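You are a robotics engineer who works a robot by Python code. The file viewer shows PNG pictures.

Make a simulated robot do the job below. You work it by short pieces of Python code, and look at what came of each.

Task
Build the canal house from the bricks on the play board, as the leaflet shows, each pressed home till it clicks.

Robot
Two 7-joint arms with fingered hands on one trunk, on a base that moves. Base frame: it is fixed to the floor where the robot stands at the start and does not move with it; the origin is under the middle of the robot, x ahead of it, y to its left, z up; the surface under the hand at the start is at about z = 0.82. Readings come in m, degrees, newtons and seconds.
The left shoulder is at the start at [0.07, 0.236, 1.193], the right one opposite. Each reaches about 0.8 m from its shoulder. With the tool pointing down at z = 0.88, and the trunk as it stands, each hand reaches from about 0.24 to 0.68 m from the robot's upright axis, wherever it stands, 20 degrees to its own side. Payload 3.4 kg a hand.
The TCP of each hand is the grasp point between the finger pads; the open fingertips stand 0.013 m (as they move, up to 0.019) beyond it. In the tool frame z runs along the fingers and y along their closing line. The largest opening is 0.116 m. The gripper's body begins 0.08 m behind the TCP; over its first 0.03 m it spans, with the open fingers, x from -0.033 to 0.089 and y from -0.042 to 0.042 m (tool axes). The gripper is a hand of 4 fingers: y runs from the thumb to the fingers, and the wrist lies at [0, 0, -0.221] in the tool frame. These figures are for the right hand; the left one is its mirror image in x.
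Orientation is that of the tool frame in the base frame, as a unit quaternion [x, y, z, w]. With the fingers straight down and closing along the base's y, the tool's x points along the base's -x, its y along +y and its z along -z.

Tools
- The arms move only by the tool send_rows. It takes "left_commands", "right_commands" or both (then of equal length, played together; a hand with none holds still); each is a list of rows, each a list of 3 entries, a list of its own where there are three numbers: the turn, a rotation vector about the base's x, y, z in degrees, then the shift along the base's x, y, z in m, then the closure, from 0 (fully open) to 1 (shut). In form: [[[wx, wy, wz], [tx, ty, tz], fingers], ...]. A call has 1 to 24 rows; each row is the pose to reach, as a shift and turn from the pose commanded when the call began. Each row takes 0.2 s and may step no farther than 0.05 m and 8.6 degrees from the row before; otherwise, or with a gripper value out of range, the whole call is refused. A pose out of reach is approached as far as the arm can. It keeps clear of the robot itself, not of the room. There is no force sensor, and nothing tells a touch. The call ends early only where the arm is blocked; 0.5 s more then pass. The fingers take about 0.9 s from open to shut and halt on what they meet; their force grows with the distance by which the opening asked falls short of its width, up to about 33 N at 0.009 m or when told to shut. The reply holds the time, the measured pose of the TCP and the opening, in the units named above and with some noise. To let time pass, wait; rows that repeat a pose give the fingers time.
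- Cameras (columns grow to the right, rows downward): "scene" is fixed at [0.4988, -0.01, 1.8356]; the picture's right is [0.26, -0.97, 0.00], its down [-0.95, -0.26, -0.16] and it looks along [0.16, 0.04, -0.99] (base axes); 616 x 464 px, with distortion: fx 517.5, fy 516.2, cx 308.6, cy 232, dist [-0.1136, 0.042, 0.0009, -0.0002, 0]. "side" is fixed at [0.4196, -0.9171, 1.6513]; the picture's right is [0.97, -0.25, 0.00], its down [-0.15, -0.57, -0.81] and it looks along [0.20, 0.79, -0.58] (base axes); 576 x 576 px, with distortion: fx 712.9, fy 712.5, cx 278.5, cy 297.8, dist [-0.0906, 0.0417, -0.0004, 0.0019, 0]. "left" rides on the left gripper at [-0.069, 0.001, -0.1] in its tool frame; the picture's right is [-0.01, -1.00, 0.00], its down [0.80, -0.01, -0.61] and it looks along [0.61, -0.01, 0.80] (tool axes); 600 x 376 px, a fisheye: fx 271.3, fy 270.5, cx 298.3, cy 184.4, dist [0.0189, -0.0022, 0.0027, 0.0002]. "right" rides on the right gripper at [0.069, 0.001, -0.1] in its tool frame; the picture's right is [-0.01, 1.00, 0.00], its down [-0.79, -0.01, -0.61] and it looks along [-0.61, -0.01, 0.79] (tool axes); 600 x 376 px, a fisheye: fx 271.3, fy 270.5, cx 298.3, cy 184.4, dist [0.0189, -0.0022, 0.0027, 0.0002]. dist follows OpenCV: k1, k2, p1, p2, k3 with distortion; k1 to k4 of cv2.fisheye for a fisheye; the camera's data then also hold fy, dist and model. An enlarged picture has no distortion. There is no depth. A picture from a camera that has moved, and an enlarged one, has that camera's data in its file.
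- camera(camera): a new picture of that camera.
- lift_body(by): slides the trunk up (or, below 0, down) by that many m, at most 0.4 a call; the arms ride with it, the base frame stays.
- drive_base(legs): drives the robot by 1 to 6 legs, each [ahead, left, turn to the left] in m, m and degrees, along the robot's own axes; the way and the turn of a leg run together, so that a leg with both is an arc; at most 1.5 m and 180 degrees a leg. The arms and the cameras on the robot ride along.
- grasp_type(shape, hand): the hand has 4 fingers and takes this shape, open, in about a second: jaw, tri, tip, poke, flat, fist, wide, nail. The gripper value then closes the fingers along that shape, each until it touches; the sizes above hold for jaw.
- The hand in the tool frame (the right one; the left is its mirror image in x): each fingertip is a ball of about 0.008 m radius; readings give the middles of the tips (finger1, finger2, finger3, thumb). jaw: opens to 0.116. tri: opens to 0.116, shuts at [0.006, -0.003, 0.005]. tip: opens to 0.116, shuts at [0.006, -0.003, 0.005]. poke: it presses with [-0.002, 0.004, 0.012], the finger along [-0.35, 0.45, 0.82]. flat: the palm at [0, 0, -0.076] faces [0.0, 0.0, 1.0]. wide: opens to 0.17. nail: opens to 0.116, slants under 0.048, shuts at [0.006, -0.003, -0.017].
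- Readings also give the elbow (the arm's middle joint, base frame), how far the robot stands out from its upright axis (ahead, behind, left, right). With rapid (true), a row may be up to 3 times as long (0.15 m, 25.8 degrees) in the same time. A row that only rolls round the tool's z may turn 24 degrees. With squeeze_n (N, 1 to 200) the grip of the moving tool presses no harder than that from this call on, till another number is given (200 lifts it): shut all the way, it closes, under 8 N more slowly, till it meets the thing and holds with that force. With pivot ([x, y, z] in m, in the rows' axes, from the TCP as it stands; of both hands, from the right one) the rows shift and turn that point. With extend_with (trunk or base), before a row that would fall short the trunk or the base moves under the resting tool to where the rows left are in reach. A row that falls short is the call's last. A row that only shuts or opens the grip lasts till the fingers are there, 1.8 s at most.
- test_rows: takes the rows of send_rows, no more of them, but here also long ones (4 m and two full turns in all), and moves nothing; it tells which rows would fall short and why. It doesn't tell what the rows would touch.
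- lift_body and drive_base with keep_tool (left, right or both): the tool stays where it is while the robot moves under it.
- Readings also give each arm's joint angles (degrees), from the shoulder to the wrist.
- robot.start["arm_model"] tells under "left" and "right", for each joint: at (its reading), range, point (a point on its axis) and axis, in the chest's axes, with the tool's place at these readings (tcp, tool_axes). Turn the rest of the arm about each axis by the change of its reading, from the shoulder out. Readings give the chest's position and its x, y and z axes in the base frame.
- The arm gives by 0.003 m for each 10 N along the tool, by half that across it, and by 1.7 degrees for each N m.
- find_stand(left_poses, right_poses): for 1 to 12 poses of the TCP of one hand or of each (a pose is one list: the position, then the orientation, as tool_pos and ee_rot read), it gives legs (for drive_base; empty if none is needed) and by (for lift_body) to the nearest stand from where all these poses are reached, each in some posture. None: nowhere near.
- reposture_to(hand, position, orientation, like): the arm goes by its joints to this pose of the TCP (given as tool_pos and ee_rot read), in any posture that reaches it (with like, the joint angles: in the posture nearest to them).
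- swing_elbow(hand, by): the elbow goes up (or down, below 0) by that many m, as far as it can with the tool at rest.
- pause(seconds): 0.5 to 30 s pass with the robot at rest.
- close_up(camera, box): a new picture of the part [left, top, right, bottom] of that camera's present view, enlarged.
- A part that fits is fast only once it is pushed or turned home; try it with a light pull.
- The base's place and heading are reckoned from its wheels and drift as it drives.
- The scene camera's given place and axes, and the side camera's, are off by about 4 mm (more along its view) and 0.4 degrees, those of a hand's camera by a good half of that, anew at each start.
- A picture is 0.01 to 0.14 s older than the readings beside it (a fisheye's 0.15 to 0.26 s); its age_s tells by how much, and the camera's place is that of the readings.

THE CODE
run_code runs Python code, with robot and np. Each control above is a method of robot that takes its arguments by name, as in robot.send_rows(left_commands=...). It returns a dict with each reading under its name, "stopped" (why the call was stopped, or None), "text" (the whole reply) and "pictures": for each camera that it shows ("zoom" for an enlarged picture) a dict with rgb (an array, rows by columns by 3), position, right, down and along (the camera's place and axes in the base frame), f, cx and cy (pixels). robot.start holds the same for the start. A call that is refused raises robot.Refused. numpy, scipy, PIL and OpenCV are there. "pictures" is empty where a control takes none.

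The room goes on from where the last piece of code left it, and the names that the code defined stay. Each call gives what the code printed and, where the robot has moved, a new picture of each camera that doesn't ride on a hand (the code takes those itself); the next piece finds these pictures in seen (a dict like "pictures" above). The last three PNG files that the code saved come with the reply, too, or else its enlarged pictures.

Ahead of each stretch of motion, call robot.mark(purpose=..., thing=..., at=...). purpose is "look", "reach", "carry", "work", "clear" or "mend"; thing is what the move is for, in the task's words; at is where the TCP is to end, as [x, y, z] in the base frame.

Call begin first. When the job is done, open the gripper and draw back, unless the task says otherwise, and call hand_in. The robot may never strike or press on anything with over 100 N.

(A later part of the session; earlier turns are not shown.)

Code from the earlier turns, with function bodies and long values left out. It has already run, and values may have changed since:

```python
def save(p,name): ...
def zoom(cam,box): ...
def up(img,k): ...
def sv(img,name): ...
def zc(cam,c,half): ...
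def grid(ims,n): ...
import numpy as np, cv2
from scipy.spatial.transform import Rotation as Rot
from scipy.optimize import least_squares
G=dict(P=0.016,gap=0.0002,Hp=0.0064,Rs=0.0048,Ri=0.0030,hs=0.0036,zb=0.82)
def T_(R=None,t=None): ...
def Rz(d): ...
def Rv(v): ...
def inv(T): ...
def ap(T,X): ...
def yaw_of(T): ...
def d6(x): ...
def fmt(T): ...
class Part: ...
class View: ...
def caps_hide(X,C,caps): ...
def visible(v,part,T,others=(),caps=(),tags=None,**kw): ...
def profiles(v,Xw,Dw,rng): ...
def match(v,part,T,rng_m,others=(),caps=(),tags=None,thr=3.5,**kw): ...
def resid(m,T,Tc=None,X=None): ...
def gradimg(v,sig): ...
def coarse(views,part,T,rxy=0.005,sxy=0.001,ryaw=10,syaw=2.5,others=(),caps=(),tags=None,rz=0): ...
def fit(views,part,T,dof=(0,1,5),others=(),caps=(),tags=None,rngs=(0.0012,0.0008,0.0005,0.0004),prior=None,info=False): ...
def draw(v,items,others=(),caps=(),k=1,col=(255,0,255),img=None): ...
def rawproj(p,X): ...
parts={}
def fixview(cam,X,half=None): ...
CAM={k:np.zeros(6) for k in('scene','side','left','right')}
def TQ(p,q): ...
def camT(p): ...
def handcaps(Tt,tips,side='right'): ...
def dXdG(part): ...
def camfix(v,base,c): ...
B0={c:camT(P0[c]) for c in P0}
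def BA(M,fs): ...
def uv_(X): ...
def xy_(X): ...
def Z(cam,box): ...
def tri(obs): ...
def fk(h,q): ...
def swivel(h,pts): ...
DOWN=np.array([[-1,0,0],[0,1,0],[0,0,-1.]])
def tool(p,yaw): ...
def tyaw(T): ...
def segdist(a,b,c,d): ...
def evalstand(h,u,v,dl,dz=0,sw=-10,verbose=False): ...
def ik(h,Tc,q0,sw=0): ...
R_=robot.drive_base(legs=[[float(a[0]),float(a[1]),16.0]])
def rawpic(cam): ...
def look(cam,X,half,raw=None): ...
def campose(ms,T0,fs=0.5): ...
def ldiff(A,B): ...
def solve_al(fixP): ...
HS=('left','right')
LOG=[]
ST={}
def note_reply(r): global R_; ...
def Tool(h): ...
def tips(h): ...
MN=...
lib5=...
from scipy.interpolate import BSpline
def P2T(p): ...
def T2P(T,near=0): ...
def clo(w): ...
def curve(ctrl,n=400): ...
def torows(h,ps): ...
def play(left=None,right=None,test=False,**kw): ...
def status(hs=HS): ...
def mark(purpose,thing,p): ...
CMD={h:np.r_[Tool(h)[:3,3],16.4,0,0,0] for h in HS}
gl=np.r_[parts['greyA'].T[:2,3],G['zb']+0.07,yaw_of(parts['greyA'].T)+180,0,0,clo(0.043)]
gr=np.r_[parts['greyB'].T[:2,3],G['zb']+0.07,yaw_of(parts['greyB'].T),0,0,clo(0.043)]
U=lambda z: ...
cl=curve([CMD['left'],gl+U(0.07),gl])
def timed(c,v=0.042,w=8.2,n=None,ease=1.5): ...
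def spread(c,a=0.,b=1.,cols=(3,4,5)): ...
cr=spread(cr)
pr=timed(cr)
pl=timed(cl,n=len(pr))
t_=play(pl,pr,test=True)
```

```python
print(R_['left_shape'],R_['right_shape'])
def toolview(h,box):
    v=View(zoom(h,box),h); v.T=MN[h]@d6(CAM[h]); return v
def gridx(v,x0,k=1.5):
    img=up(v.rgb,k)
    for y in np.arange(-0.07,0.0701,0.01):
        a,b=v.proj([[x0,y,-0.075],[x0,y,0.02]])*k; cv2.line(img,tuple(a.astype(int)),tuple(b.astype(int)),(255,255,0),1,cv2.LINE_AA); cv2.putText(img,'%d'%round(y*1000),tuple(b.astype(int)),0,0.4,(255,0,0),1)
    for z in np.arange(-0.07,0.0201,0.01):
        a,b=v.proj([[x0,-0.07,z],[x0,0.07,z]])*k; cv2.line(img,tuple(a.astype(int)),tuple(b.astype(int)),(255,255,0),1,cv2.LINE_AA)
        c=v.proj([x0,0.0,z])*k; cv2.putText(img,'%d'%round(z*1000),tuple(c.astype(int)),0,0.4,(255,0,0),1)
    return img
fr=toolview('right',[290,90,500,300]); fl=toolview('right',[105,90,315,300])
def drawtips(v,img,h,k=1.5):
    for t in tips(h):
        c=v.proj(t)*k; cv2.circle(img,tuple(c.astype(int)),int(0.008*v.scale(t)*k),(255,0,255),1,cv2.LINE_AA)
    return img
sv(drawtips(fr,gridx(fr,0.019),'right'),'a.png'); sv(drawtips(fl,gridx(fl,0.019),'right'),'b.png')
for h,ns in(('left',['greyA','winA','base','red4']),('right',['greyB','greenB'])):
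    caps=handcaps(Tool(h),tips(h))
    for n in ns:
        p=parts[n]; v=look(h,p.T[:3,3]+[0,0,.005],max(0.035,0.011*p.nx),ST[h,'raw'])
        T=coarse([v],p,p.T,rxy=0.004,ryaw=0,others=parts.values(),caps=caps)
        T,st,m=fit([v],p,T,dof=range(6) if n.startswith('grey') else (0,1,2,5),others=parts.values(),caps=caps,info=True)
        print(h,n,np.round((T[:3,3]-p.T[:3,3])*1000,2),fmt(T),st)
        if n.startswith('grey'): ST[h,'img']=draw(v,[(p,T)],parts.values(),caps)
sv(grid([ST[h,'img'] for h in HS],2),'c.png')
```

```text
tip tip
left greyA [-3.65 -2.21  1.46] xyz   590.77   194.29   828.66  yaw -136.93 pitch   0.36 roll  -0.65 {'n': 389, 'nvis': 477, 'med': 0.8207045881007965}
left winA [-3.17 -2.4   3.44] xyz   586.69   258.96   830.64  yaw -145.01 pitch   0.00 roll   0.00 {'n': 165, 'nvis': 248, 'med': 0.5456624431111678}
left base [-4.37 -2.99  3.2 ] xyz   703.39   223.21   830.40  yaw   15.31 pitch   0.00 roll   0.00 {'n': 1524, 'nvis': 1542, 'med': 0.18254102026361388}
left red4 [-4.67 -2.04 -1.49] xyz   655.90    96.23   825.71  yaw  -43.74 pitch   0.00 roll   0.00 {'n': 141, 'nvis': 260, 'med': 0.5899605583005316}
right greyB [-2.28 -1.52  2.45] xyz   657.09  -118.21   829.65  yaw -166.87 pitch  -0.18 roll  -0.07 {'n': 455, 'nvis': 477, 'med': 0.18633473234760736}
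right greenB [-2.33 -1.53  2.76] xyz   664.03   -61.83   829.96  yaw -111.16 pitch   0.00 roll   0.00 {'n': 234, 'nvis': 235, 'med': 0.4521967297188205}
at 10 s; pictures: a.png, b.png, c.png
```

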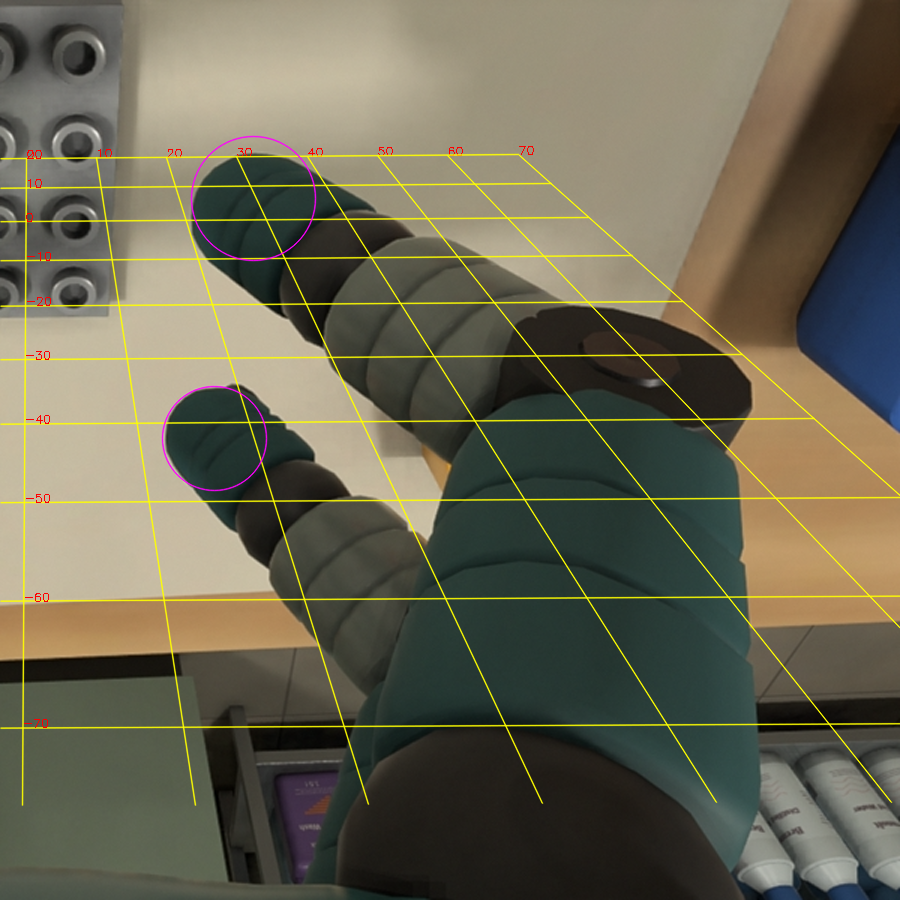

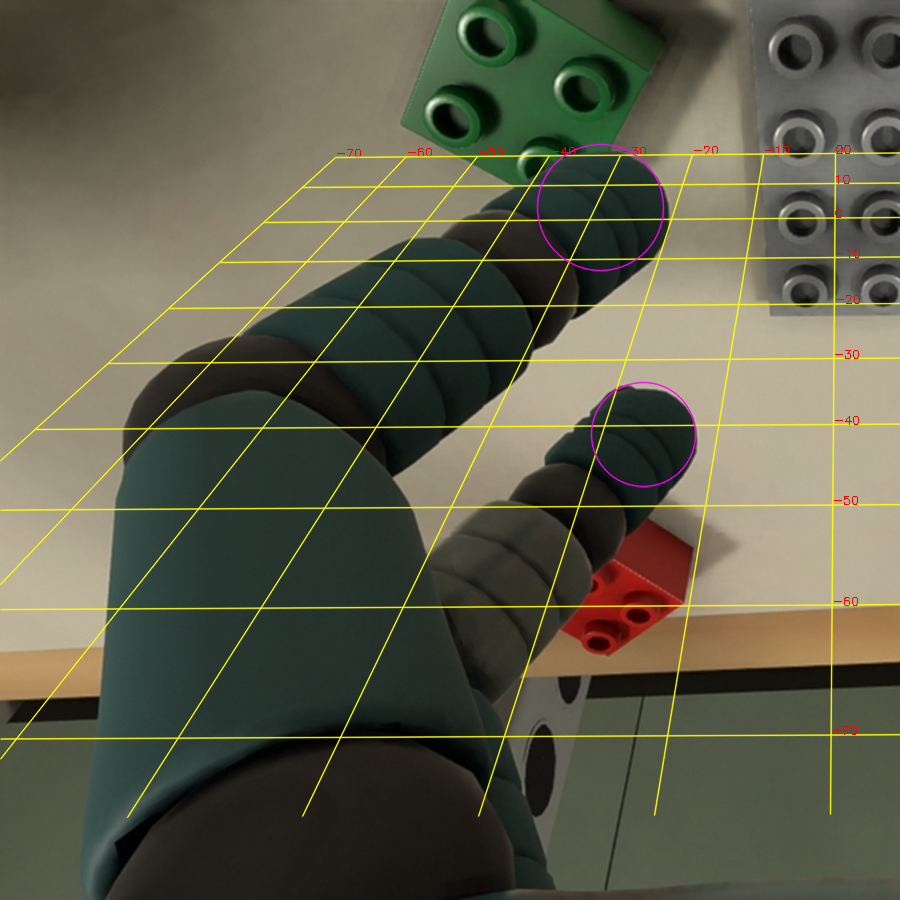

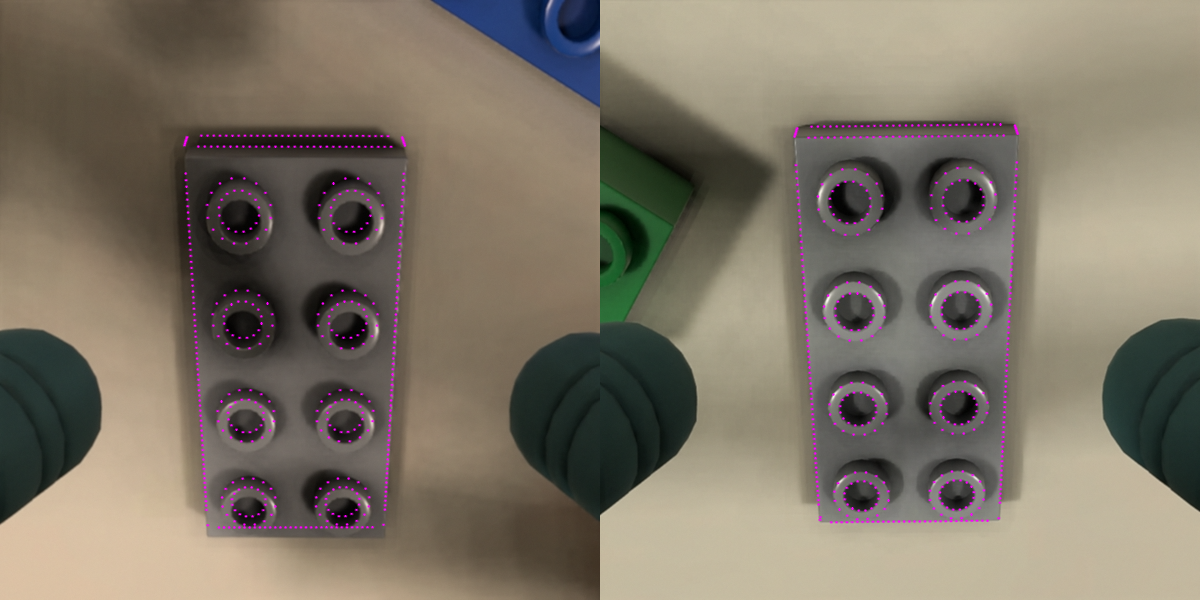

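```python
def cone(v,pts):
    d=np.array([v.ray(p) for p in pts]); d/=np.linalg.norm(d,axis=1)[:,None]
    a=np.linalg.lstsq(d,np.ones(len(d)),rcond=None)[0]; ca=1/np.linalg.norm(a); return a*ca,np.sqrt(1-ca*ca)
a,sn=cone(fl,np.array([(124,460),(124,430),(135,398),(160,366),(195,345),(235,336),(280,340)])/1.5); t=(0.019-fl.T[0,3])/a[0]; print('knuckle',fl.T[:3,3]+a*t,sn*t)
for x in(0.028,0.030): d=fr.ray(np.array([630,362])/1.5); print('hinge',fr.T[:3,3]+d*(x-fr.T[0,3])/d[0])
a,sn=cone(fl,np.array([(445,238),(465,217),(500,211),(545,228),(572,262),(578,295),(560,335),(535,350)])/1.5); t=(0.019-fl.T[0,3])/a[0]; print('2nd joint',fl.T[:3,3]+a*t,sn*t)
def tipsil(h,k,r=0.008):
    t=tips(h)[k]; raw=ST[h,'raw']; v=look(h,ap(Tool(h),t),0.014,raw); v.T=MN[h]@d6(CAM[h])
    C=v.T[:3,3]; a=(t-C); D=np.linalg.norm(a); a/=D
    fd=np.array([0,-np.sign(t[1])*0.42,0.9]); e1=fd-a*(fd@a); e1/=np.linalg.norm(e1); e2=np.cross(a,e1)
    th=np.radians(np.linspace(-85,85,35)); rr=r/np.sqrt(1-(r/D)**2)
    X=t+rr*(np.cos(th)[:,None]*e1+np.sin(th)[:,None]*e2); Dd=-np.sin(th)[:,None]*e1+np.cos(th)[:,None]*e2
    uv,n,o,g=profiles(v,X,Dd,np.ceil(0.0025*v.scale(t))); q=uv+o[g.argmax(1)][:,None]*n
    d=np.array([v.ray(p) for p in q]); d/=np.linalg.norm(d,axis=1)[:,None]
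    img=v.rgb.copy()
    for p in uv: cv2.circle(img,tuple(np.round(p).astype(int)),1,(255,0,255),-1)
    for p in q: cv2.circle(img,tuple(np.round(p).astype(int)),1,(255,255,0),-1)
    return t,C,d,cv2.resize(img,(300,300),interpolation=cv2.INTER_AREA)
ims=[]
for h in HS:
    o=[tipsil(h,k) for k in range(4)]; ims+=[x[3] for x in o]
    for fixr in(True,False):
        def f(x): return np.concatenate([(np.linalg.norm(np.cross(t-C-x[:3]*1e-3,d),axis=1)*1000-(8 if fixr else x[3])) for t,C,d,_ in o])
        s_=least_squares(f,[0,0,0,8.],loss='soft_l1',f_scale=0.3); print(h,'camera shift in tool',np.round(s_.x,2),np.std(s_.fun).round(2))
    print(' present correction in tool',np.round(MN[h][:3,:3]@CAM[h][:3]*1000,2))
sv(grid(ims,4),'a.png')
print(R_['text'])
```

```text
knuckle [ 0.019      -0.05020175 -0.04129065] 0.008776190180484911
hinge [ 0.028       0.0480821  -0.04379615]
hinge [ 0.03        0.04577301 -0.04661359]
2nd joint [ 0.019      -0.03592881 -0.01557978] 0.007752553687878919
left camera shift in tool [ 0.06 -0.09  1.6   8.  ] 0.66
left camera shift in tool [-0.49 -0.04 -0.33  7.44] 0.61
 present correction in tool [ 1.93 -0.41  0.9 ]
right camera shift in tool [ 1.17 -0.25 -0.26  8.  ] 0.68
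right camera shift in tool [ 1.53 -0.29 -1.39  7.72] 0.66
 present correction in tool [-0.06  0.01 -1.47]
time: 10.2
left_tool_pos: [0.5928, 0.1956, 0.8972]
left_ee_rot: [-0.366, 0.931, 0.0, -0.002]
left_opening: 0.0418
left_shape: tip
left_fingertips: [[-0.0187, 0.0289, 0.0043], [0.0192, 0.0285, 0.0042], [0.0191, -0.0284, 0.005], [-0.0193, -0.0293, 0.005]]
left_joint angles: [87.2, 15.1, -100.2, 100.5, -94.8, 79.7, 22.6]
left_elbow: [0.4612, 0.4673, 1.1762]
right_tool_pos: [0.6574, -0.1163, 0.8983]
right_ee_rot: [0.994, 0.113, 0.0, -0.001]
right_opening: 0.0429
right_shape: tip
right_fingertips: [[0.0198, 0.0291, 0.0044], [-0.0193, 0.0286, 0.0033], [-0.0187, -0.0293, 0.0043], [0.0187, -0.0295, 0.0039]]
right_joint angles: [79.1, 85.1, -93.5, 125.0, -99.2, 78.7, -45.7]
right_elbow: [0.4733, -0.3552, 1.1867]
left joints allow a turn about the tool's z of: [190.0, -150.0]
right joints allow a turn about the tool's z of: [210.0, -120.0]
trunk travel left (down, up): [-0.7, 0.24]
robot x, y, heading: [0.2108, 0.1021, 16.5]
stands out: [0.482, 0.263, 0.335, 0.572]
chest position: [0.2149, 0.1008, 1.1966]
chest axes: [[0.9595, 0.2817, -0.0023], [-0.2817, 0.9595, 0.0013], [0.0026, -0.0006, 1.0]]
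at 10 s; pictures: a.png
```

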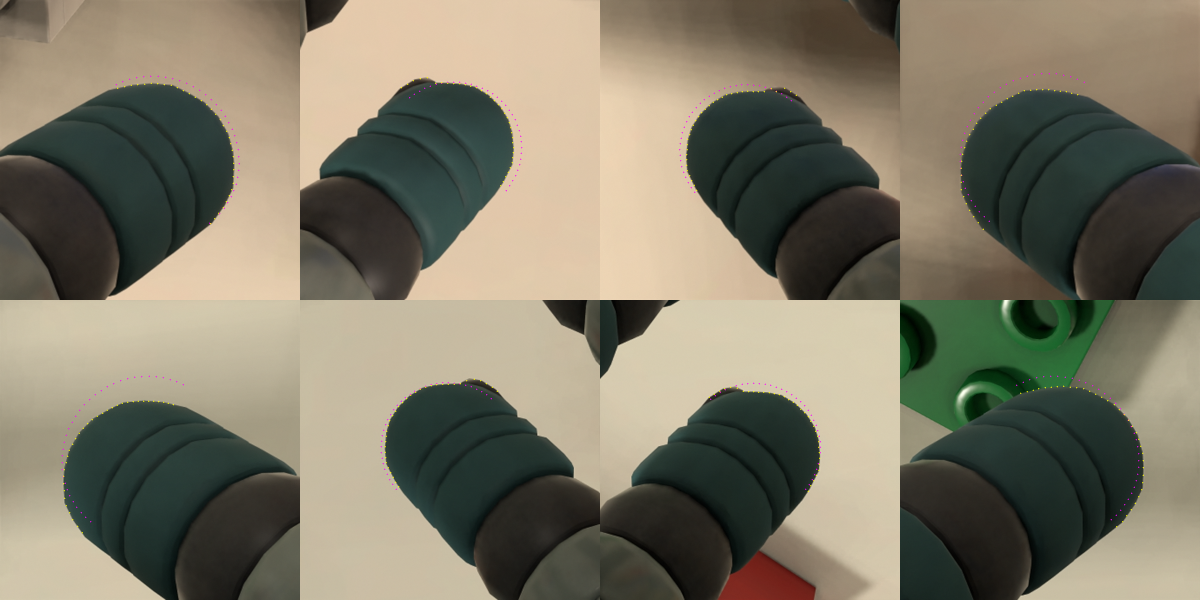

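```python
lib6=r'''
def fspheres(ty,pairs=(1,-1),ty2=None):
    out=[]
    for sx in pairs:
        t=ty if (ty2 is None or sx==pairs[0]) else ty2
        for sy in(1,-1):
            k=0.0485+(t-0.0292)*0.33
            P=np.array([[t,0.005,0.008],[t+(k-t)*0.36,-0.0157,0.0085],[k,-0.043,0.0100],[0.030,-0.084,0.011]])
            for a,b,n in((0,1,5),(1,2,6),(2,3,7)):
                for s in np.linspace(0,1,n,endpoint=False):
                    q=P[a]+s*(P[b]-P[a]); out.append([sx*0.019,sy*q[0],q[1],q[2]])
    return np.array(out)
def bspheres(h):
    sx=1 if h=='right' else -1; o=[]
    for x in(-.023,0,.023):
        for y in(-.032,-.011,.011,.032):
            for z in(-.09,-.105,-.12): o.append([x,y,z,.0115])
    o+=[[0,0,z,.04] for z in(-.15,-.17,-.19)]+[[0,0,-.221,.062],[sx*.076,0,-.105,.021],[sx*.05,0,-.115,.01],[-sx*.04,-.02,-.11,.015],[-sx*.04,.02,-.11,.015]]
    return np.array(o)
def handcaps(Tt,tp,side=None,grow=0.0015):
    tp=np.array(tp); o=[]
    for sx in(1,-1):
        t=abs(tp[np.sign(tp[:,0])==sx][:,1]).mean(); o.append(fspheres(t,(sx,)))
    o=np.vstack(o); caps=[(ap(Tt,q[:3]),q[3]+grow) for q in o]
    caps+=[(ap(Tt,[x,y,z]),0.02) for x in(-.015,.015) for y in(-.025,0,.025) for z in(-.098,-.12,-.15)]
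    return caps
def boxdist(p,X):
    L,W,H=p.dims(); Y=ap(inv(p.T),X)
    d=np.linalg.norm(np.maximum(abs(Y-[0,0,H/2])-[L/2,W/2,H/2],0),axis=1)
    for c in p.studs():
        d=np.minimum(d,np.hypot(np.maximum(np.linalg.norm(Y[:,:2]-c[:2],axis=1)-0.0047,0),np.maximum(abs(Y[:,2]-H-0.00225)-0.00225,0)))
    return d
def leafdist(X):
    Y=uv_(X); u0=0.8727+(0.12-Y[:,1])*0.0275+0.003
    d=(u0-Y[:,0])*np.cos(np.radians(29))+(Y[:,2]-0.828)*np.sin(np.radians(29))
    dv=np.maximum(np.maximum(Y[:,1]-0.135,-0.298-Y[:,1]),0)
    return np.where(dv>0,np.hypot(np.maximum(d,0),dv),d)
def clearance(h,pose,w,skip=(),w2=None,pair=1,top=3,extra=None):
    S=np.vstack([fspheres(w/2+0.008,(pair,-pair),None if w2 is None else w2/2+0.008),bspheres(h)]+([extra] if extra is not None else [])); X=ap(P2T(pose),S[:,:3]); o={}
    for n,p in parts.items():
        if n not in skip and np.linalg.norm(p.T[:2,3]-pose[:2])<0.25: o[n]=round(float((boxdist(p,X)-S[:,3]).min()*1000),1)
    o['leaflet']=round(float((leafdist(X)-S[:,3]).min()*1000),1)
    return dict(sorted(o.items(),key=lambda x:x[1])[:top])
def hlook(h,X,half):
    """hand-camera view posed by the commanded tool pose"""
    raw=ST[h,'raw']; Tc=P2T(CMD[h])@MN[h]@d6(CAM[h])
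    v=look(h,ap(camT(raw)@d6(CAM[h])@inv(Tc),X),half,raw)
    if v is not None: v.T=Tc
    return v
'''
open('lib6.py','w').write(lib6); exec(lib6)
for h,n in(('left','greyA'),('right','greyB')):
    T=parts[n].T; yw=CMD[h][3]
    for w in(0.043,0.038):
        for sh in(0,-0.004,-0.006,-0.008,-0.010,-0.012):
            dirv=Rz(yw if h=='left' else yw-180)[:,0]
            ps=np.r_[T[:2,3]+sh*dirv[:2],G['zb']+0.013,yw,0,0]
            print(h,w,sh,clearance(h,ps,w,skip=[n]))
```

```text
left 0.043 0 {'winA': -1.9, 'base': 15.0, 'slope': 33.8}
left 0.043 -0.004 {'winA': 1.3, 'base': 18.4, 'slope': 35.2}
left 0.043 -0.006 {'winA': 3.1, 'base': 20.2, 'slope': 36.0}
left 0.043 -0.008 {'winA': 4.9, 'base': 21.9, 'slope': 35.5}
left 0.043 -0.01 {'winA': 6.8, 'base': 23.6, 'slope': 34.8}
left 0.043 -0.012 {'winA': 8.7, 'base': 25.4, 'slope': 34.1}
left 0.038 0 {'winA': -1.3, 'base': 16.0, 'slope': 35.1}
left 0.038 -0.004 {'winA': 1.7, 'base': 19.5, 'slope': 36.4}
left 0.038 -0.006 {'winA': 3.4, 'base': 21.2, 'slope': 37.2}
left 0.038 -0.008 {'winA': 5.2, 'base': 23.0, 'slope': 36.8}
left 0.038 -0.01 {'winA': 7.1, 'base': 24.7, 'slope': 36.0}
left 0.038 -0.012 {'winA': 8.9, 'base': 26.5, 'slope': 35.4}
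right 0.043 0 {'greenB': -6.5, 'yellow': 49.4, 'redC': 63.8}
right 0.043 -0.004 {'greenB': -4.8, 'yellow': 47.6, 'redC': 60.1}
right 0.043 -0.006 {'greenB': -3.8, 'yellow': 46.7, 'redC': 58.3}
right 0.043 -0.008 {'greenB': -2.7, 'yellow': 45.9, 'redC': 56.5}
right 0.043 -0.01 {'greenB': -1.6, 'yellow': 45.2, 'redC': 54.7}
right 0.043 -0.012 {'greenB': -0.5, 'yellow': 44.5, 'redC': 52.9}
right 0.038 0 {'greenB': -5.2, 'yellow': 50.5, 'redC': 64.3}
right 0.038 -0.004 {'greenB': -3.1, 'yellow': 48.6, 'redC': 60.7}
right 0.038 -0.006 {'greenB': -2.1, 'yellow': 47.8, 'redC': 58.9}
right 0.038 -0.008 {'greenB': -1.0, 'yellow': 47.0, 'redC': 57.1}
right 0.038 -0.01 {'greenB': 0.1, 'yellow': 46.3, 'redC': 55.3}
right 0.038 -0.012 {'greenB': 1.3, 'yellow': 45.6, 'redC': 53.6}
at 10 s; pictures: none, as the robot has not moved
```

```python
def shiftworld(d):
    d=np.array(d)
    for p in parts.values(): p.T[:3,3]+=d
    G['zb']+=d[2]
    for c in('scene','side'):
        T=B0[c]@d6(CAM[c]); T[:3,3]+=d; CAM[c]=ldiff(B0[c],T)
shiftworld([-0.0027,-0.0011,0.0015])
def hcaps(h): return handcaps(P2T(CMD[h]),tips(h))
def measure(h,n,T0=None,dof=(0,1,2,5),search=0.003,ryaw=0,half=None,show=True,others=None,tags=None):
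    p=parts[n]; T0=p.T if T0 is None else T0; others=list(parts.values()) if others is None else others
    v=hlook(h,ap(T0,[0,0,p.h*0.0032+0.002]),half or max(0.03,0.0105*p.nx)); caps=hcaps(h); T=T0
    if search: T=coarse([v],p,T0,rxy=search,sxy=0.00075,rz=search*0.75,ryaw=ryaw,syaw=1.5,others=others,caps=caps,tags=tags)
    T,st,ms=fit([v],p,T,dof=dof,others=others,caps=caps,info=True,tags=tags)
    if show: print(h,n,'d',np.round((T[:3,3]-T0[:3,3])*1000,2),fmt(T),'n %d/%d med %.2f'%(st['n'],st['nvis'],st['med']))
    ST['img',n]=draw(v,[(p,T)],others,caps); ST['view',n]=v
    return T
TA=measure('left','greyA'); measure('left','base'); measure('left','winA'); TB=measure('right','greyB'); measure('right','greenB')
yw=yaw_of(TA)+180; dirv=Rz(yw)[:,0]
g=np.r_[TA[:2,3]-0.007*dirv[:2],TA[2,3]+0.013+0.004,yw,0,0,CMD['left'][6]]
print(g-CMD['left'])
ps=timed(curve([CMD['left'],g+U(0.025),g]),v=0.02)
mark('reach','grey plate',g); play(left=ps); status(['left'])
TA=measure('left','greyA',TA); print('tool above board',(CMD['left'][2]-TA[2,3])*1000)
sv(grid([ST['img','greyA'],hlook('left',g[:3]-[0,0,.01],0.06).rgb,look('side',g[:3],0.06).rgb,look('scene',g[:3],0.05).rgb],2),'a.png')
```

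```text
left greyA d [-0.24  0.33 -0.43] xyz   591.47   195.73   828.27  yaw -137.14 pitch   0.00 roll   0.00 n 459/477 med 0.21
left base d [-0.24  0.53  0.27] xyz   704.82   225.63   828.97  yaw   15.28 pitch   0.00 roll   0.00 n 1480/1499 med 0.22
left winA d [-0.26  0.1   0.74] xyz   586.90   260.36   829.44  yaw -145.46 pitch   0.00 roll   0.00 n 235/248 med 0.37
right greyB d [ 0.59 -0.58  0.09] xyz   657.27  -118.37   828.79  yaw -166.75 pitch   0.00 roll   0.00 n 458/477 med 0.18
right greenB d [ 0.31 -0.55  0.1 ] xyz   663.96   -61.96   828.80  yaw -110.90 pitch   0.00 roll   0.00 n 243/243 med 0.54
[-0.00807612 -0.00552828 -0.0519259   0.01539081  0.          0.
  0.        ]
left t 11.6 at [585.6 191.3 844.9] [42.9   0.15  0.07] err [-0.72  0.29 -0.4 ] [0.04 0.15 0.07] open 0.0418 q [82.2, 13.5, -104.6, 98.5, -100.2, 75.1, 23.8]
   tips [[-18.7, 28.9, 4.3], [19.2, 28.5, 4.2], [19.1, -28.4, 5.0], [-19.3, -29.3, 5.0]]
left greyA d [ 2.04 -1.79 -3.88] xyz   593.51   193.94   824.40  yaw -137.16 pitch   0.00 roll   0.00 n 454/471 med 0.31
tool above board 20.877393738487736
at 12 s; pictures: scene, side, a.png
```

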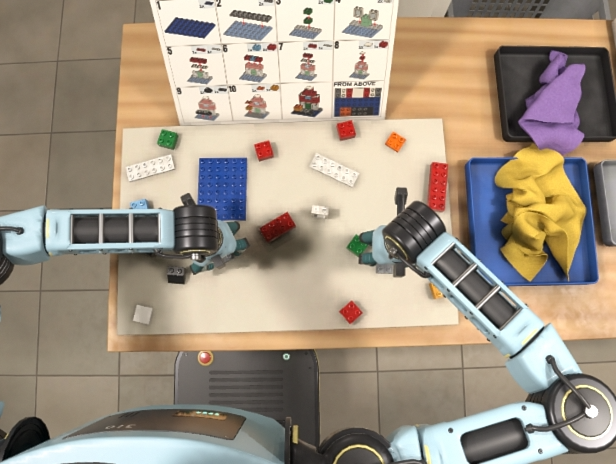

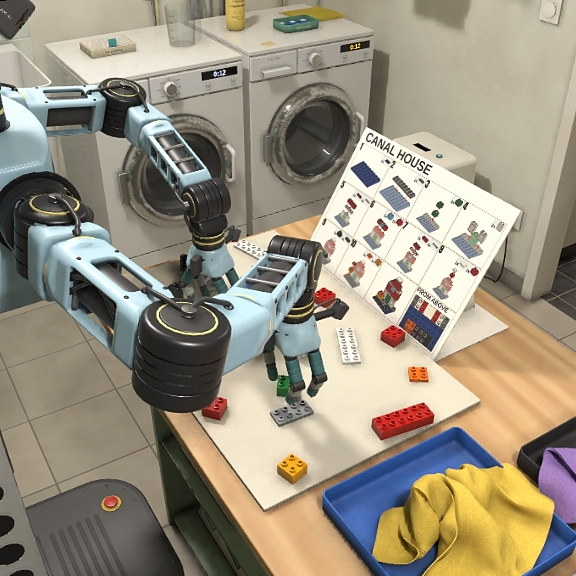

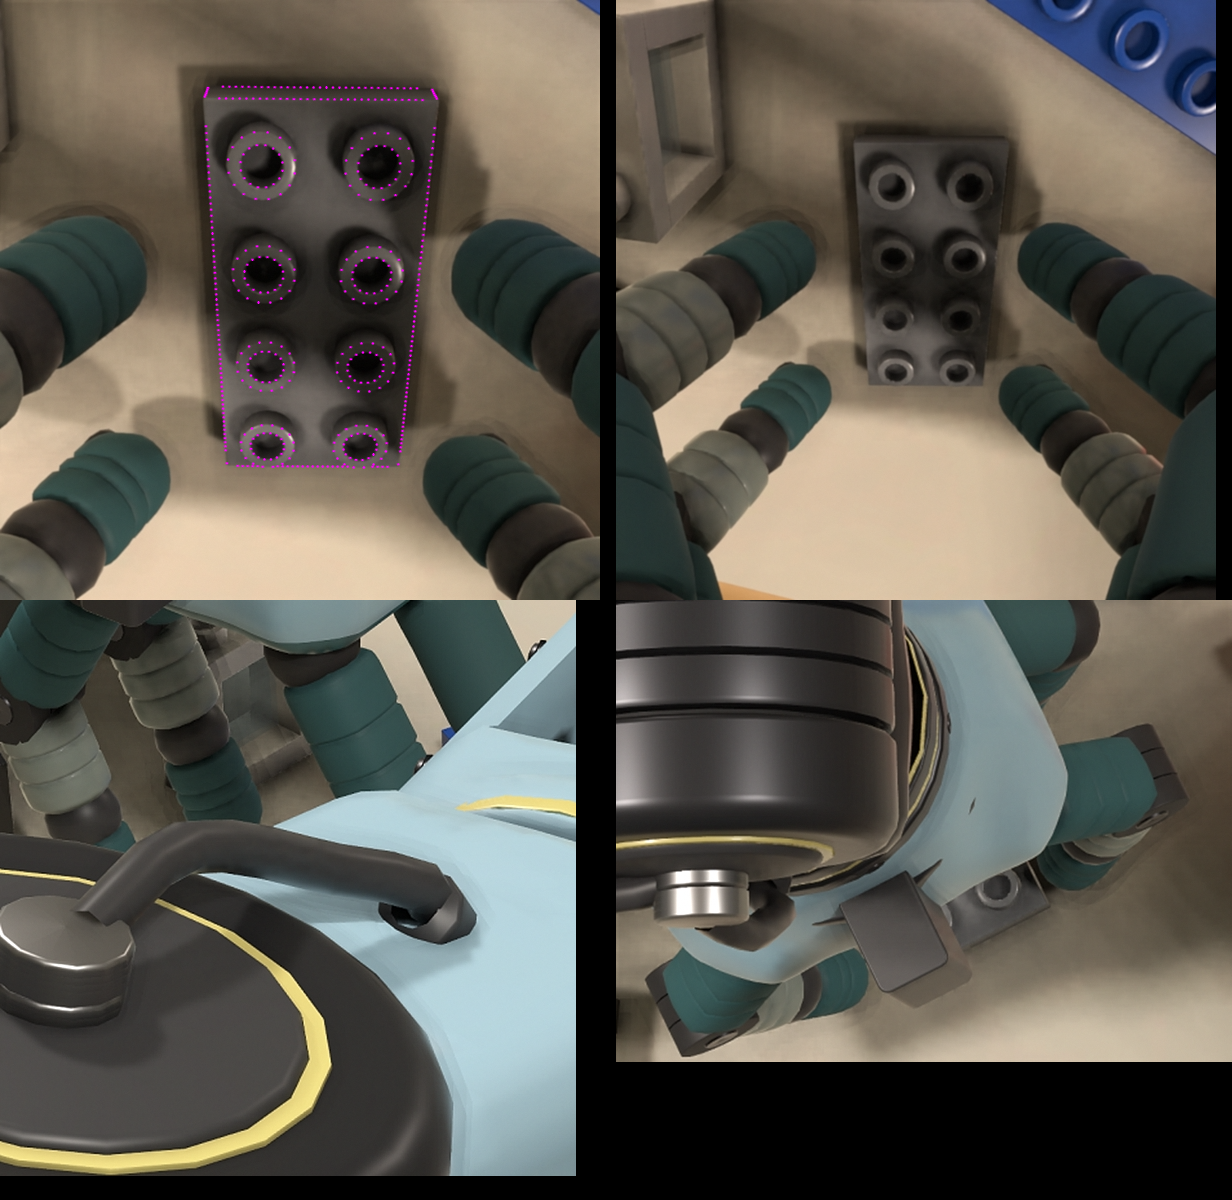

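```python
ST['left','raw']=rawpic('left'); print(ST['left','raw']['age_s'],fmt(Tool('left')))
measure('left','greyA',TA); measure('left','greyA',TA,dof=range(6))
d=TA[:3,3]-parts['greyA'].T[:3,3]
for n in('base','winA'):
    T=parts[n].T.copy(); T[:3,3]+=d; measure('left',n,T)
ST['right','raw']=rawpic('right'); measure('right','greyB')
print(R_['text'])
print([ (e['r']['time'],e['r']['chest position'],e['r']['chest axes'][2]) for e in LOG])
```

```text
0.249 xyz   585.62   191.26   844.88  yaw -137.10 pitch  -0.15 roll 179.93
left greyA d [-0.01 -0.01 -0.03] xyz   593.51   193.93   824.37  yaw -137.15 pitch   0.00 roll   0.00 n 449/471 med 0.34
left greyA d [0.22 0.19 0.41] xyz   593.74   194.13   824.81  yaw -137.12 pitch   0.54 roll   0.12 n 439/471 med 0.30
left base d [-0.    0.2   0.97] xyz   706.86   223.84   825.37  yaw   15.31 pitch   0.00 roll   0.00 n 1367/1397 med 0.32
left winA d [-0.06 -0.26  1.05] xyz   588.90   258.54   825.45  yaw -145.50 pitch   0.00 roll   0.00 n 243/248 med 0.59
right greyB d [ 1.46 -1.12 -0.8 ] xyz   658.14  -118.92   827.90  yaw -166.72 pitch   0.00 roll   0.00 n 460/477 med 0.19
time: 11.6
left_tool_pos: [0.5847, 0.1919, 0.8456]
left_ee_rot: [-0.366, 0.931, 0.001, -0.002]
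left_opening: 0.0418
left_shape: tip
left_fingertips: [[-0.0187, 0.0289, 0.0043], [0.0192, 0.0285, 0.0042], [0.0191, -0.0284, 0.005], [-0.0193, -0.0293, 0.005]]
left_joint angles: [82.2, 13.5, -104.6, 98.5, -100.2, 75.1, 23.8]
left_elbow: [0.4613, 0.4578, 1.1527]
right_tool_pos: [0.6574, -0.1164, 0.8983]
right_ee_rot: [0.994, 0.112, 0.0, -0.001]
right_opening: 0.0429
right_shape: tip
right_fingertips: [[0.0198, 0.0291, 0.0044], [-0.0193, 0.0286, 0.0033], [-0.0187, -0.0293, 0.0043], [0.0187, -0.0295, 0.0039]]
right_joint angles: [79.1, 85.1, -93.5, 125.0, -99.2, 78.8, -45.7]
right_elbow: [0.4733, -0.3552, 1.1867]
left joints allow a turn about the tool's z of: [190.0, -150.0]
trunk travel left (down, up): [-0.7, 0.24]
robot x, y, heading: [0.2108, 0.1021, 16.5]
stands out: [0.473, 0.263, 0.331, 0.572]
chest position: [0.215, 0.1008, 1.1966]
chest axes: [[0.9595, 0.2818, -0.0024], [-0.2818, 0.9595, 0.0013], [0.0027, -0.0006, 1.0]]
[(2.4, [0.2173, 0.1031, 1.194], [0.0038, 0.0018, 1.0]), (3.3, [0.2169, 0.1028, 1.1927], [0.0029, 0.0011, 1.0]), (4.2, [0.2171, 0.1029, 1.1927], [0.003, 0.0012, 1.0]), (10.2, [0.2149, 0.1008, 1.1966], [0.0026, -0.0006, 1.0]), (11.6, [0.215, 0.1008, 1.1966], [0.0027, -0.0006, 1.0])]
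at 12 s; pictures: 210_zoom.png, 211_zoom.png, 213_zoom.png
```

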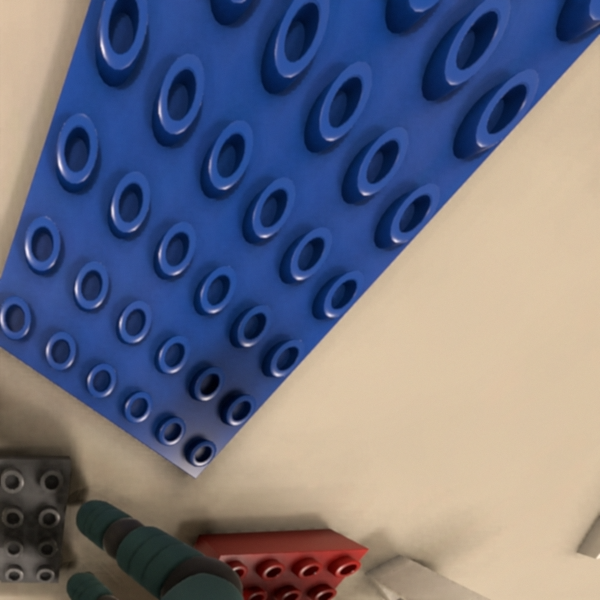

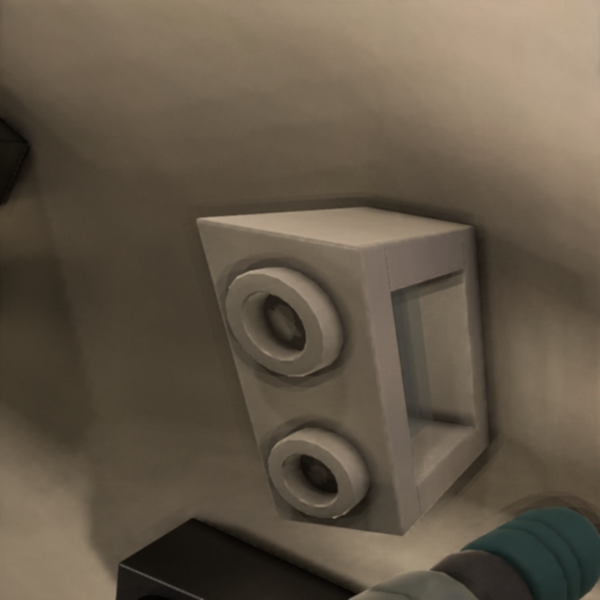

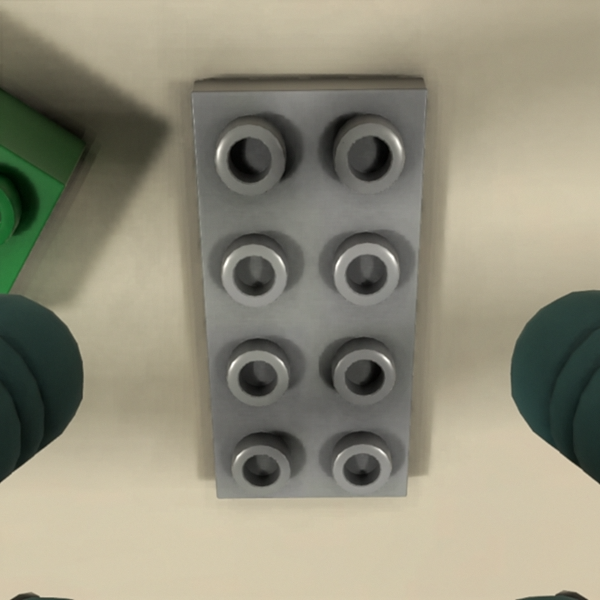

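```python
note_reply(robot.pause(seconds=0.5)); status()
TA=measure('left','greyA',TA); measure('left','base',search=0.005); measure('left','winA',search=0.005); TB=measure('right','greyB')
print('tool above board',(CMD['left'][2]-TA[2,3])*1000)
sv(grid([ST['img','greyA'],hlook('left',g[:3]-[0,0,.01],0.06).rgb],2),'a.png')
```

```text
left t 12.1 at [585.6 191.3 844.9] [4.292e+01 1.300e-01 3.000e-02] err [-0.74  0.35 -0.42] [0.06 0.13 0.03] open 0.0418 q [82.2, 13.6, -104.6, 98.6, -100.3, 75.0, 23.9]
   tips [[-18.7, 28.9, 4.3], [19.2, 28.5, 4.2], [19.1, -28.4, 5.0], [-19.3, -29.3, 5.0]]
right t 12.1 at [ 659.5 -116.7  898.3] [ 1.9292e+02 -5.0000e-02 -6.0000e-02] err [0.09 0.03 1.06] [-0.15 -0.05 -0.06] open 0.0429 q [79.1, 85.1, -93.5, 125.0, -99.2, 78.8, -45.7]
   tips [[19.8, 29.1, 4.4], [-19.3, 28.6, 3.3], [-18.7, -29.3, 4.3], [18.7, -29.5, 3.9]]
left greyA d [-0.31 -0.43  4.36] xyz   593.21   193.51   828.76  yaw -137.11 pitch   0.00 roll   0.00 n 443/471 med 0.32
left base d [ 1.47 -1.68  0.76] xyz   706.53   223.42   829.46  yaw   15.33 pitch   0.00 roll   0.00 n 1355/1375 med 0.29
left winA d [ 1.44 -2.16  1.04] xyz   588.60   258.09   829.74  yaw -145.55 pitch   0.00 roll   0.00 n 244/248 med 0.50
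right greyB d [ 1.47 -1.1  -0.79] xyz   658.14  -118.89   827.91  yaw -166.73 pitch   0.00 roll   0.00 n 460/477 med 0.18
tool above board 16.51700006046697
at 12 s; pictures: scene, side, a.png
```

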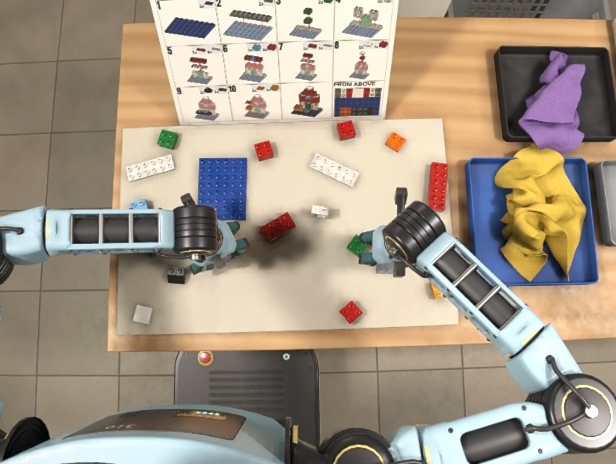

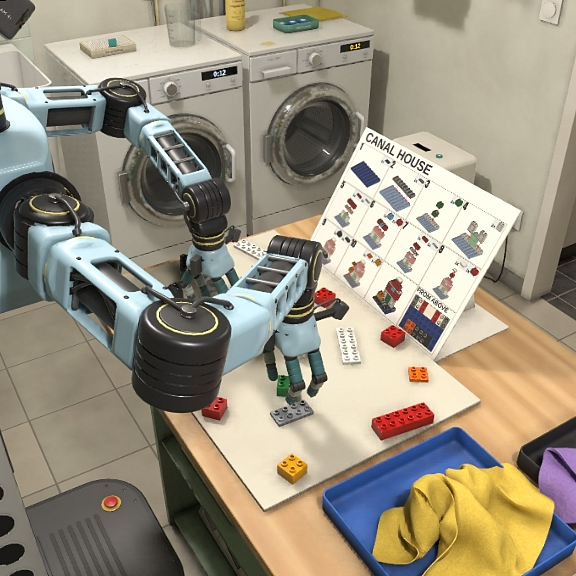

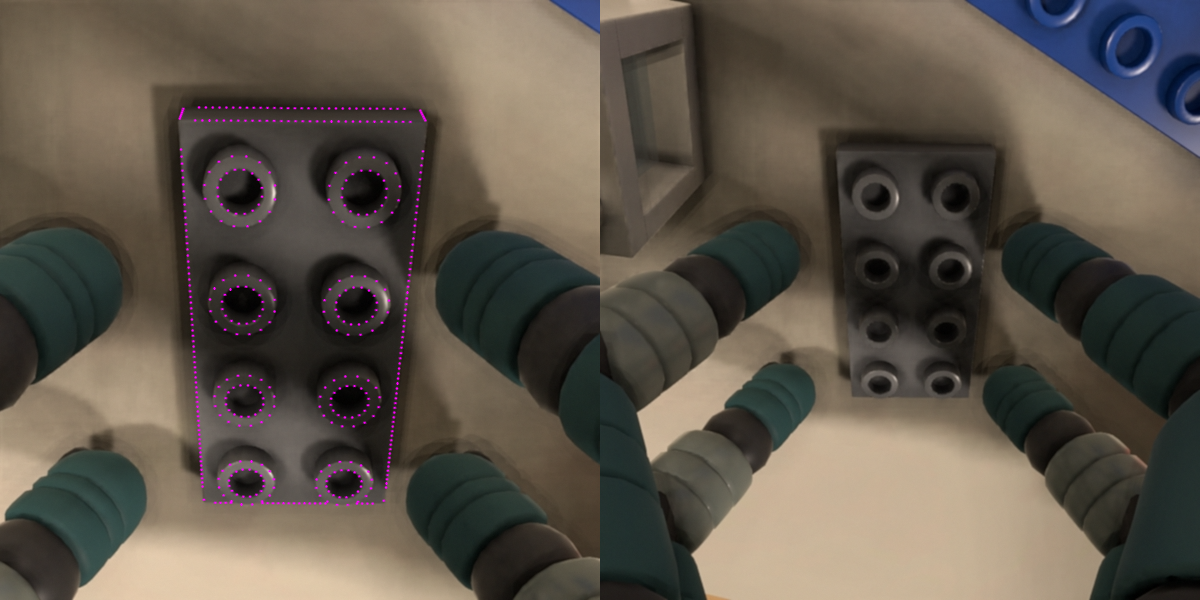

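```python
yw=yaw_of(TA)+180; dirv=Rz(yw)[:,0]
g=np.r_[TA[:2,3]-0.007*dirv[:2],TA[2,3]+0.0128,yw,0,0,CMD['left'][6]]
g1=g+U(0.002); gc=g.copy(); gc[6]=1.0
mark('reach','grey plate',g); play(left=[g1,g,g,gc],squeeze_n=10); status(['left'])
TA2=measure('left','greyA',TA,dof=range(6)); Tb=measure('left','base',search=0.004); measure('left','winA',search=0.004)
print('in tool',fmt(inv(P2T(CMD['left']))@TA2))
sv(grid([ST['img','greyA'],hlook('left',g[:3]-[0,0,.01],0.06).rgb],2),'a.png')
```

```text
left t 14.0 at [587.  187.  846.2] [42.86 -0.05 -0.06] err [-1.08 -1.78  4.68] [-0.03 -0.05 -0.06] open 0.0098 q [82.1, 12.8, -104.5, 97.8, -100.3, 75.1, 23.8]
   tips [[-19.0, 16.2, 5.1], [18.6, 16.4, 5.0], [18.5, -15.2, 6.0], [-19.4, -13.2, 4.9]]
left greyA d [ 0.43  1.75 -3.46] xyz   593.63   195.26   825.30  yaw -136.93 pitch   0.15 roll  -0.26 n 280/311 med 0.26
left base d [ 1.99 -0.02 -3.31] xyz   707.05   225.08   825.39  yaw   15.37 pitch   0.00 roll   0.00 n 1339/1356 med 0.23
left winA d [ 2.03 -0.64 -2.53] xyz   589.19   259.62   826.17  yaw -145.56 pitch   0.00 roll   0.00 n 246/248 med 0.35
in tool xyz    -8.50     0.99    16.26  yaw   -0.18 pitch  -0.15 roll 179.74
at 14 s; pictures: scene, side, a.png
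```

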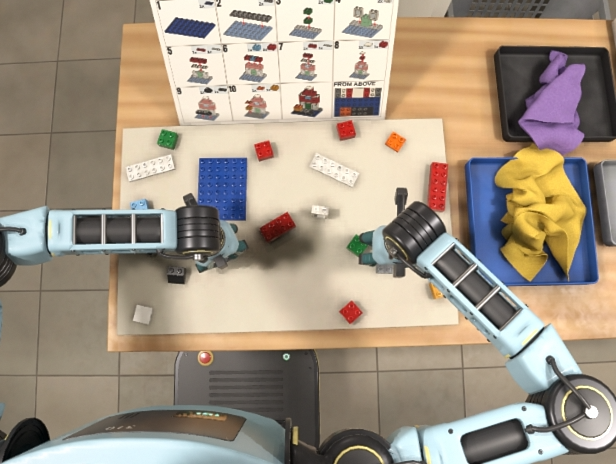

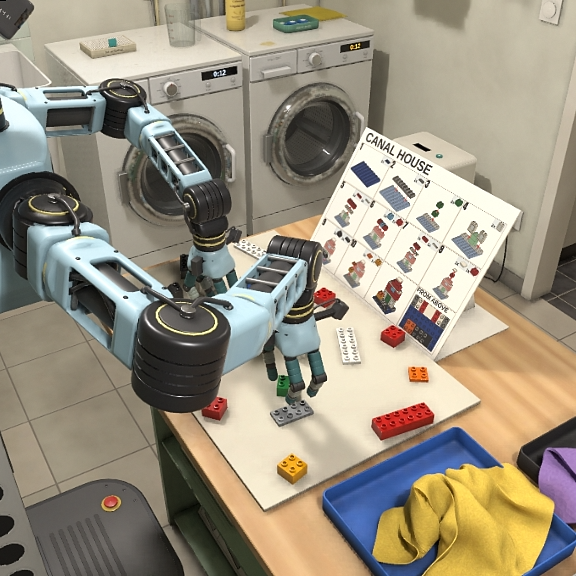

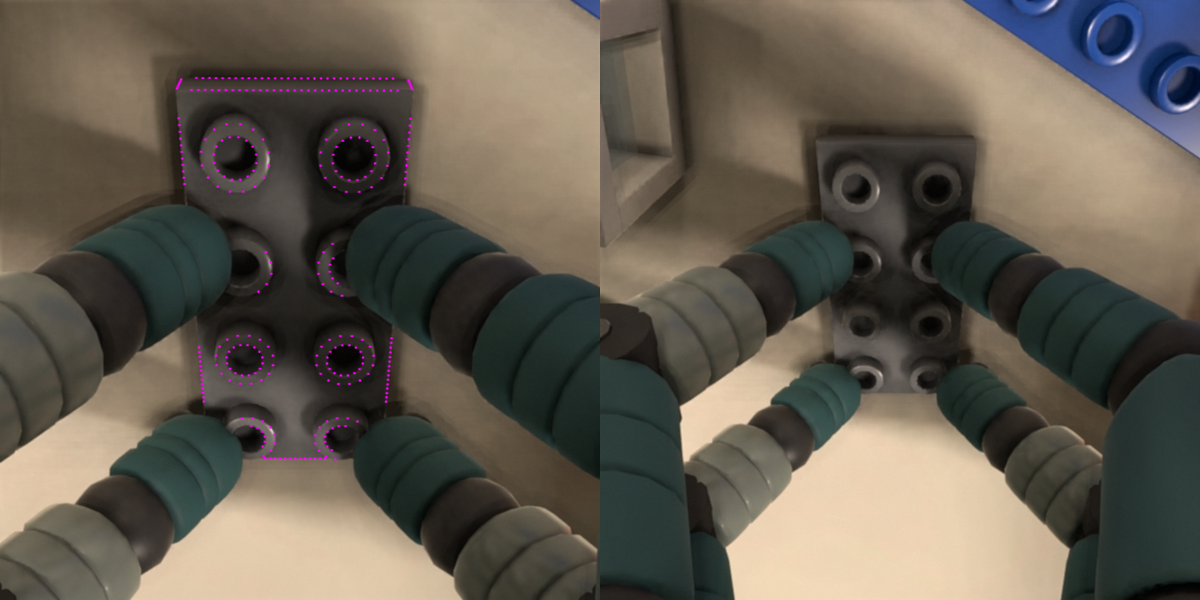

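```python
mark('mend','grey plate',CMD['left'])
note_reply(robot.pause(seconds=0.5)); status(['left']); print(R_['left_tool_pos'])
TA2=measure('left','greyA',TA2,dof=range(6)); Tb=measure('left','base',Tb,search=0.003); measure('left','winA',search=0.006)
print('in tool',fmt(inv(P2T(CMD['left']))@TA2))
sv(grid([ST['img','greyA'],hlook('left',g[:3]-[0,0,.01],0.06).rgb,look('scene',g[:3],0.04).rgb,look('right',g[:3],0.04).rgb],2),'a.png')
```

```text
left t 14.5 at [585.8 187.5 845.7] [ 4.281e+01  4.000e-02 -2.000e-02] err [-2.28 -1.29  4.19] [-0.07  0.04 -0.02] open 0.009 q [82.1, 12.8, -104.5, 97.8, -100.2, 75.0, 23.8]
   tips [[-19.5, 11.2, 3.1], [19.6, 10.1, 2.7], [19.0, -9.1, 2.9], [-19.2, -8.3, 3.0]]
[0.5861, 0.1875, 0.845]
left greyA d [-0.42  0.76 -1.26] xyz   593.21   196.02   824.04  yaw -137.07 pitch   0.15 roll  -0.13 n 212/232 med 0.33
left base d [ 0.2   0.59 -0.91] xyz   707.25   225.67   824.48  yaw   15.40 pitch   0.00 roll   0.00 n 1319/1339 med 0.25
left winA d [ 2.15 -0.13 -3.61] xyz   589.31   260.13   825.09  yaw -145.43 pitch   0.00 roll   0.00 n 245/248 med 0.36
in tool xyz    -8.72     1.84    17.52  yaw   -0.05 pitch  -0.15 roll 179.87
at 15 s; pictures: scene, side, a.png
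```

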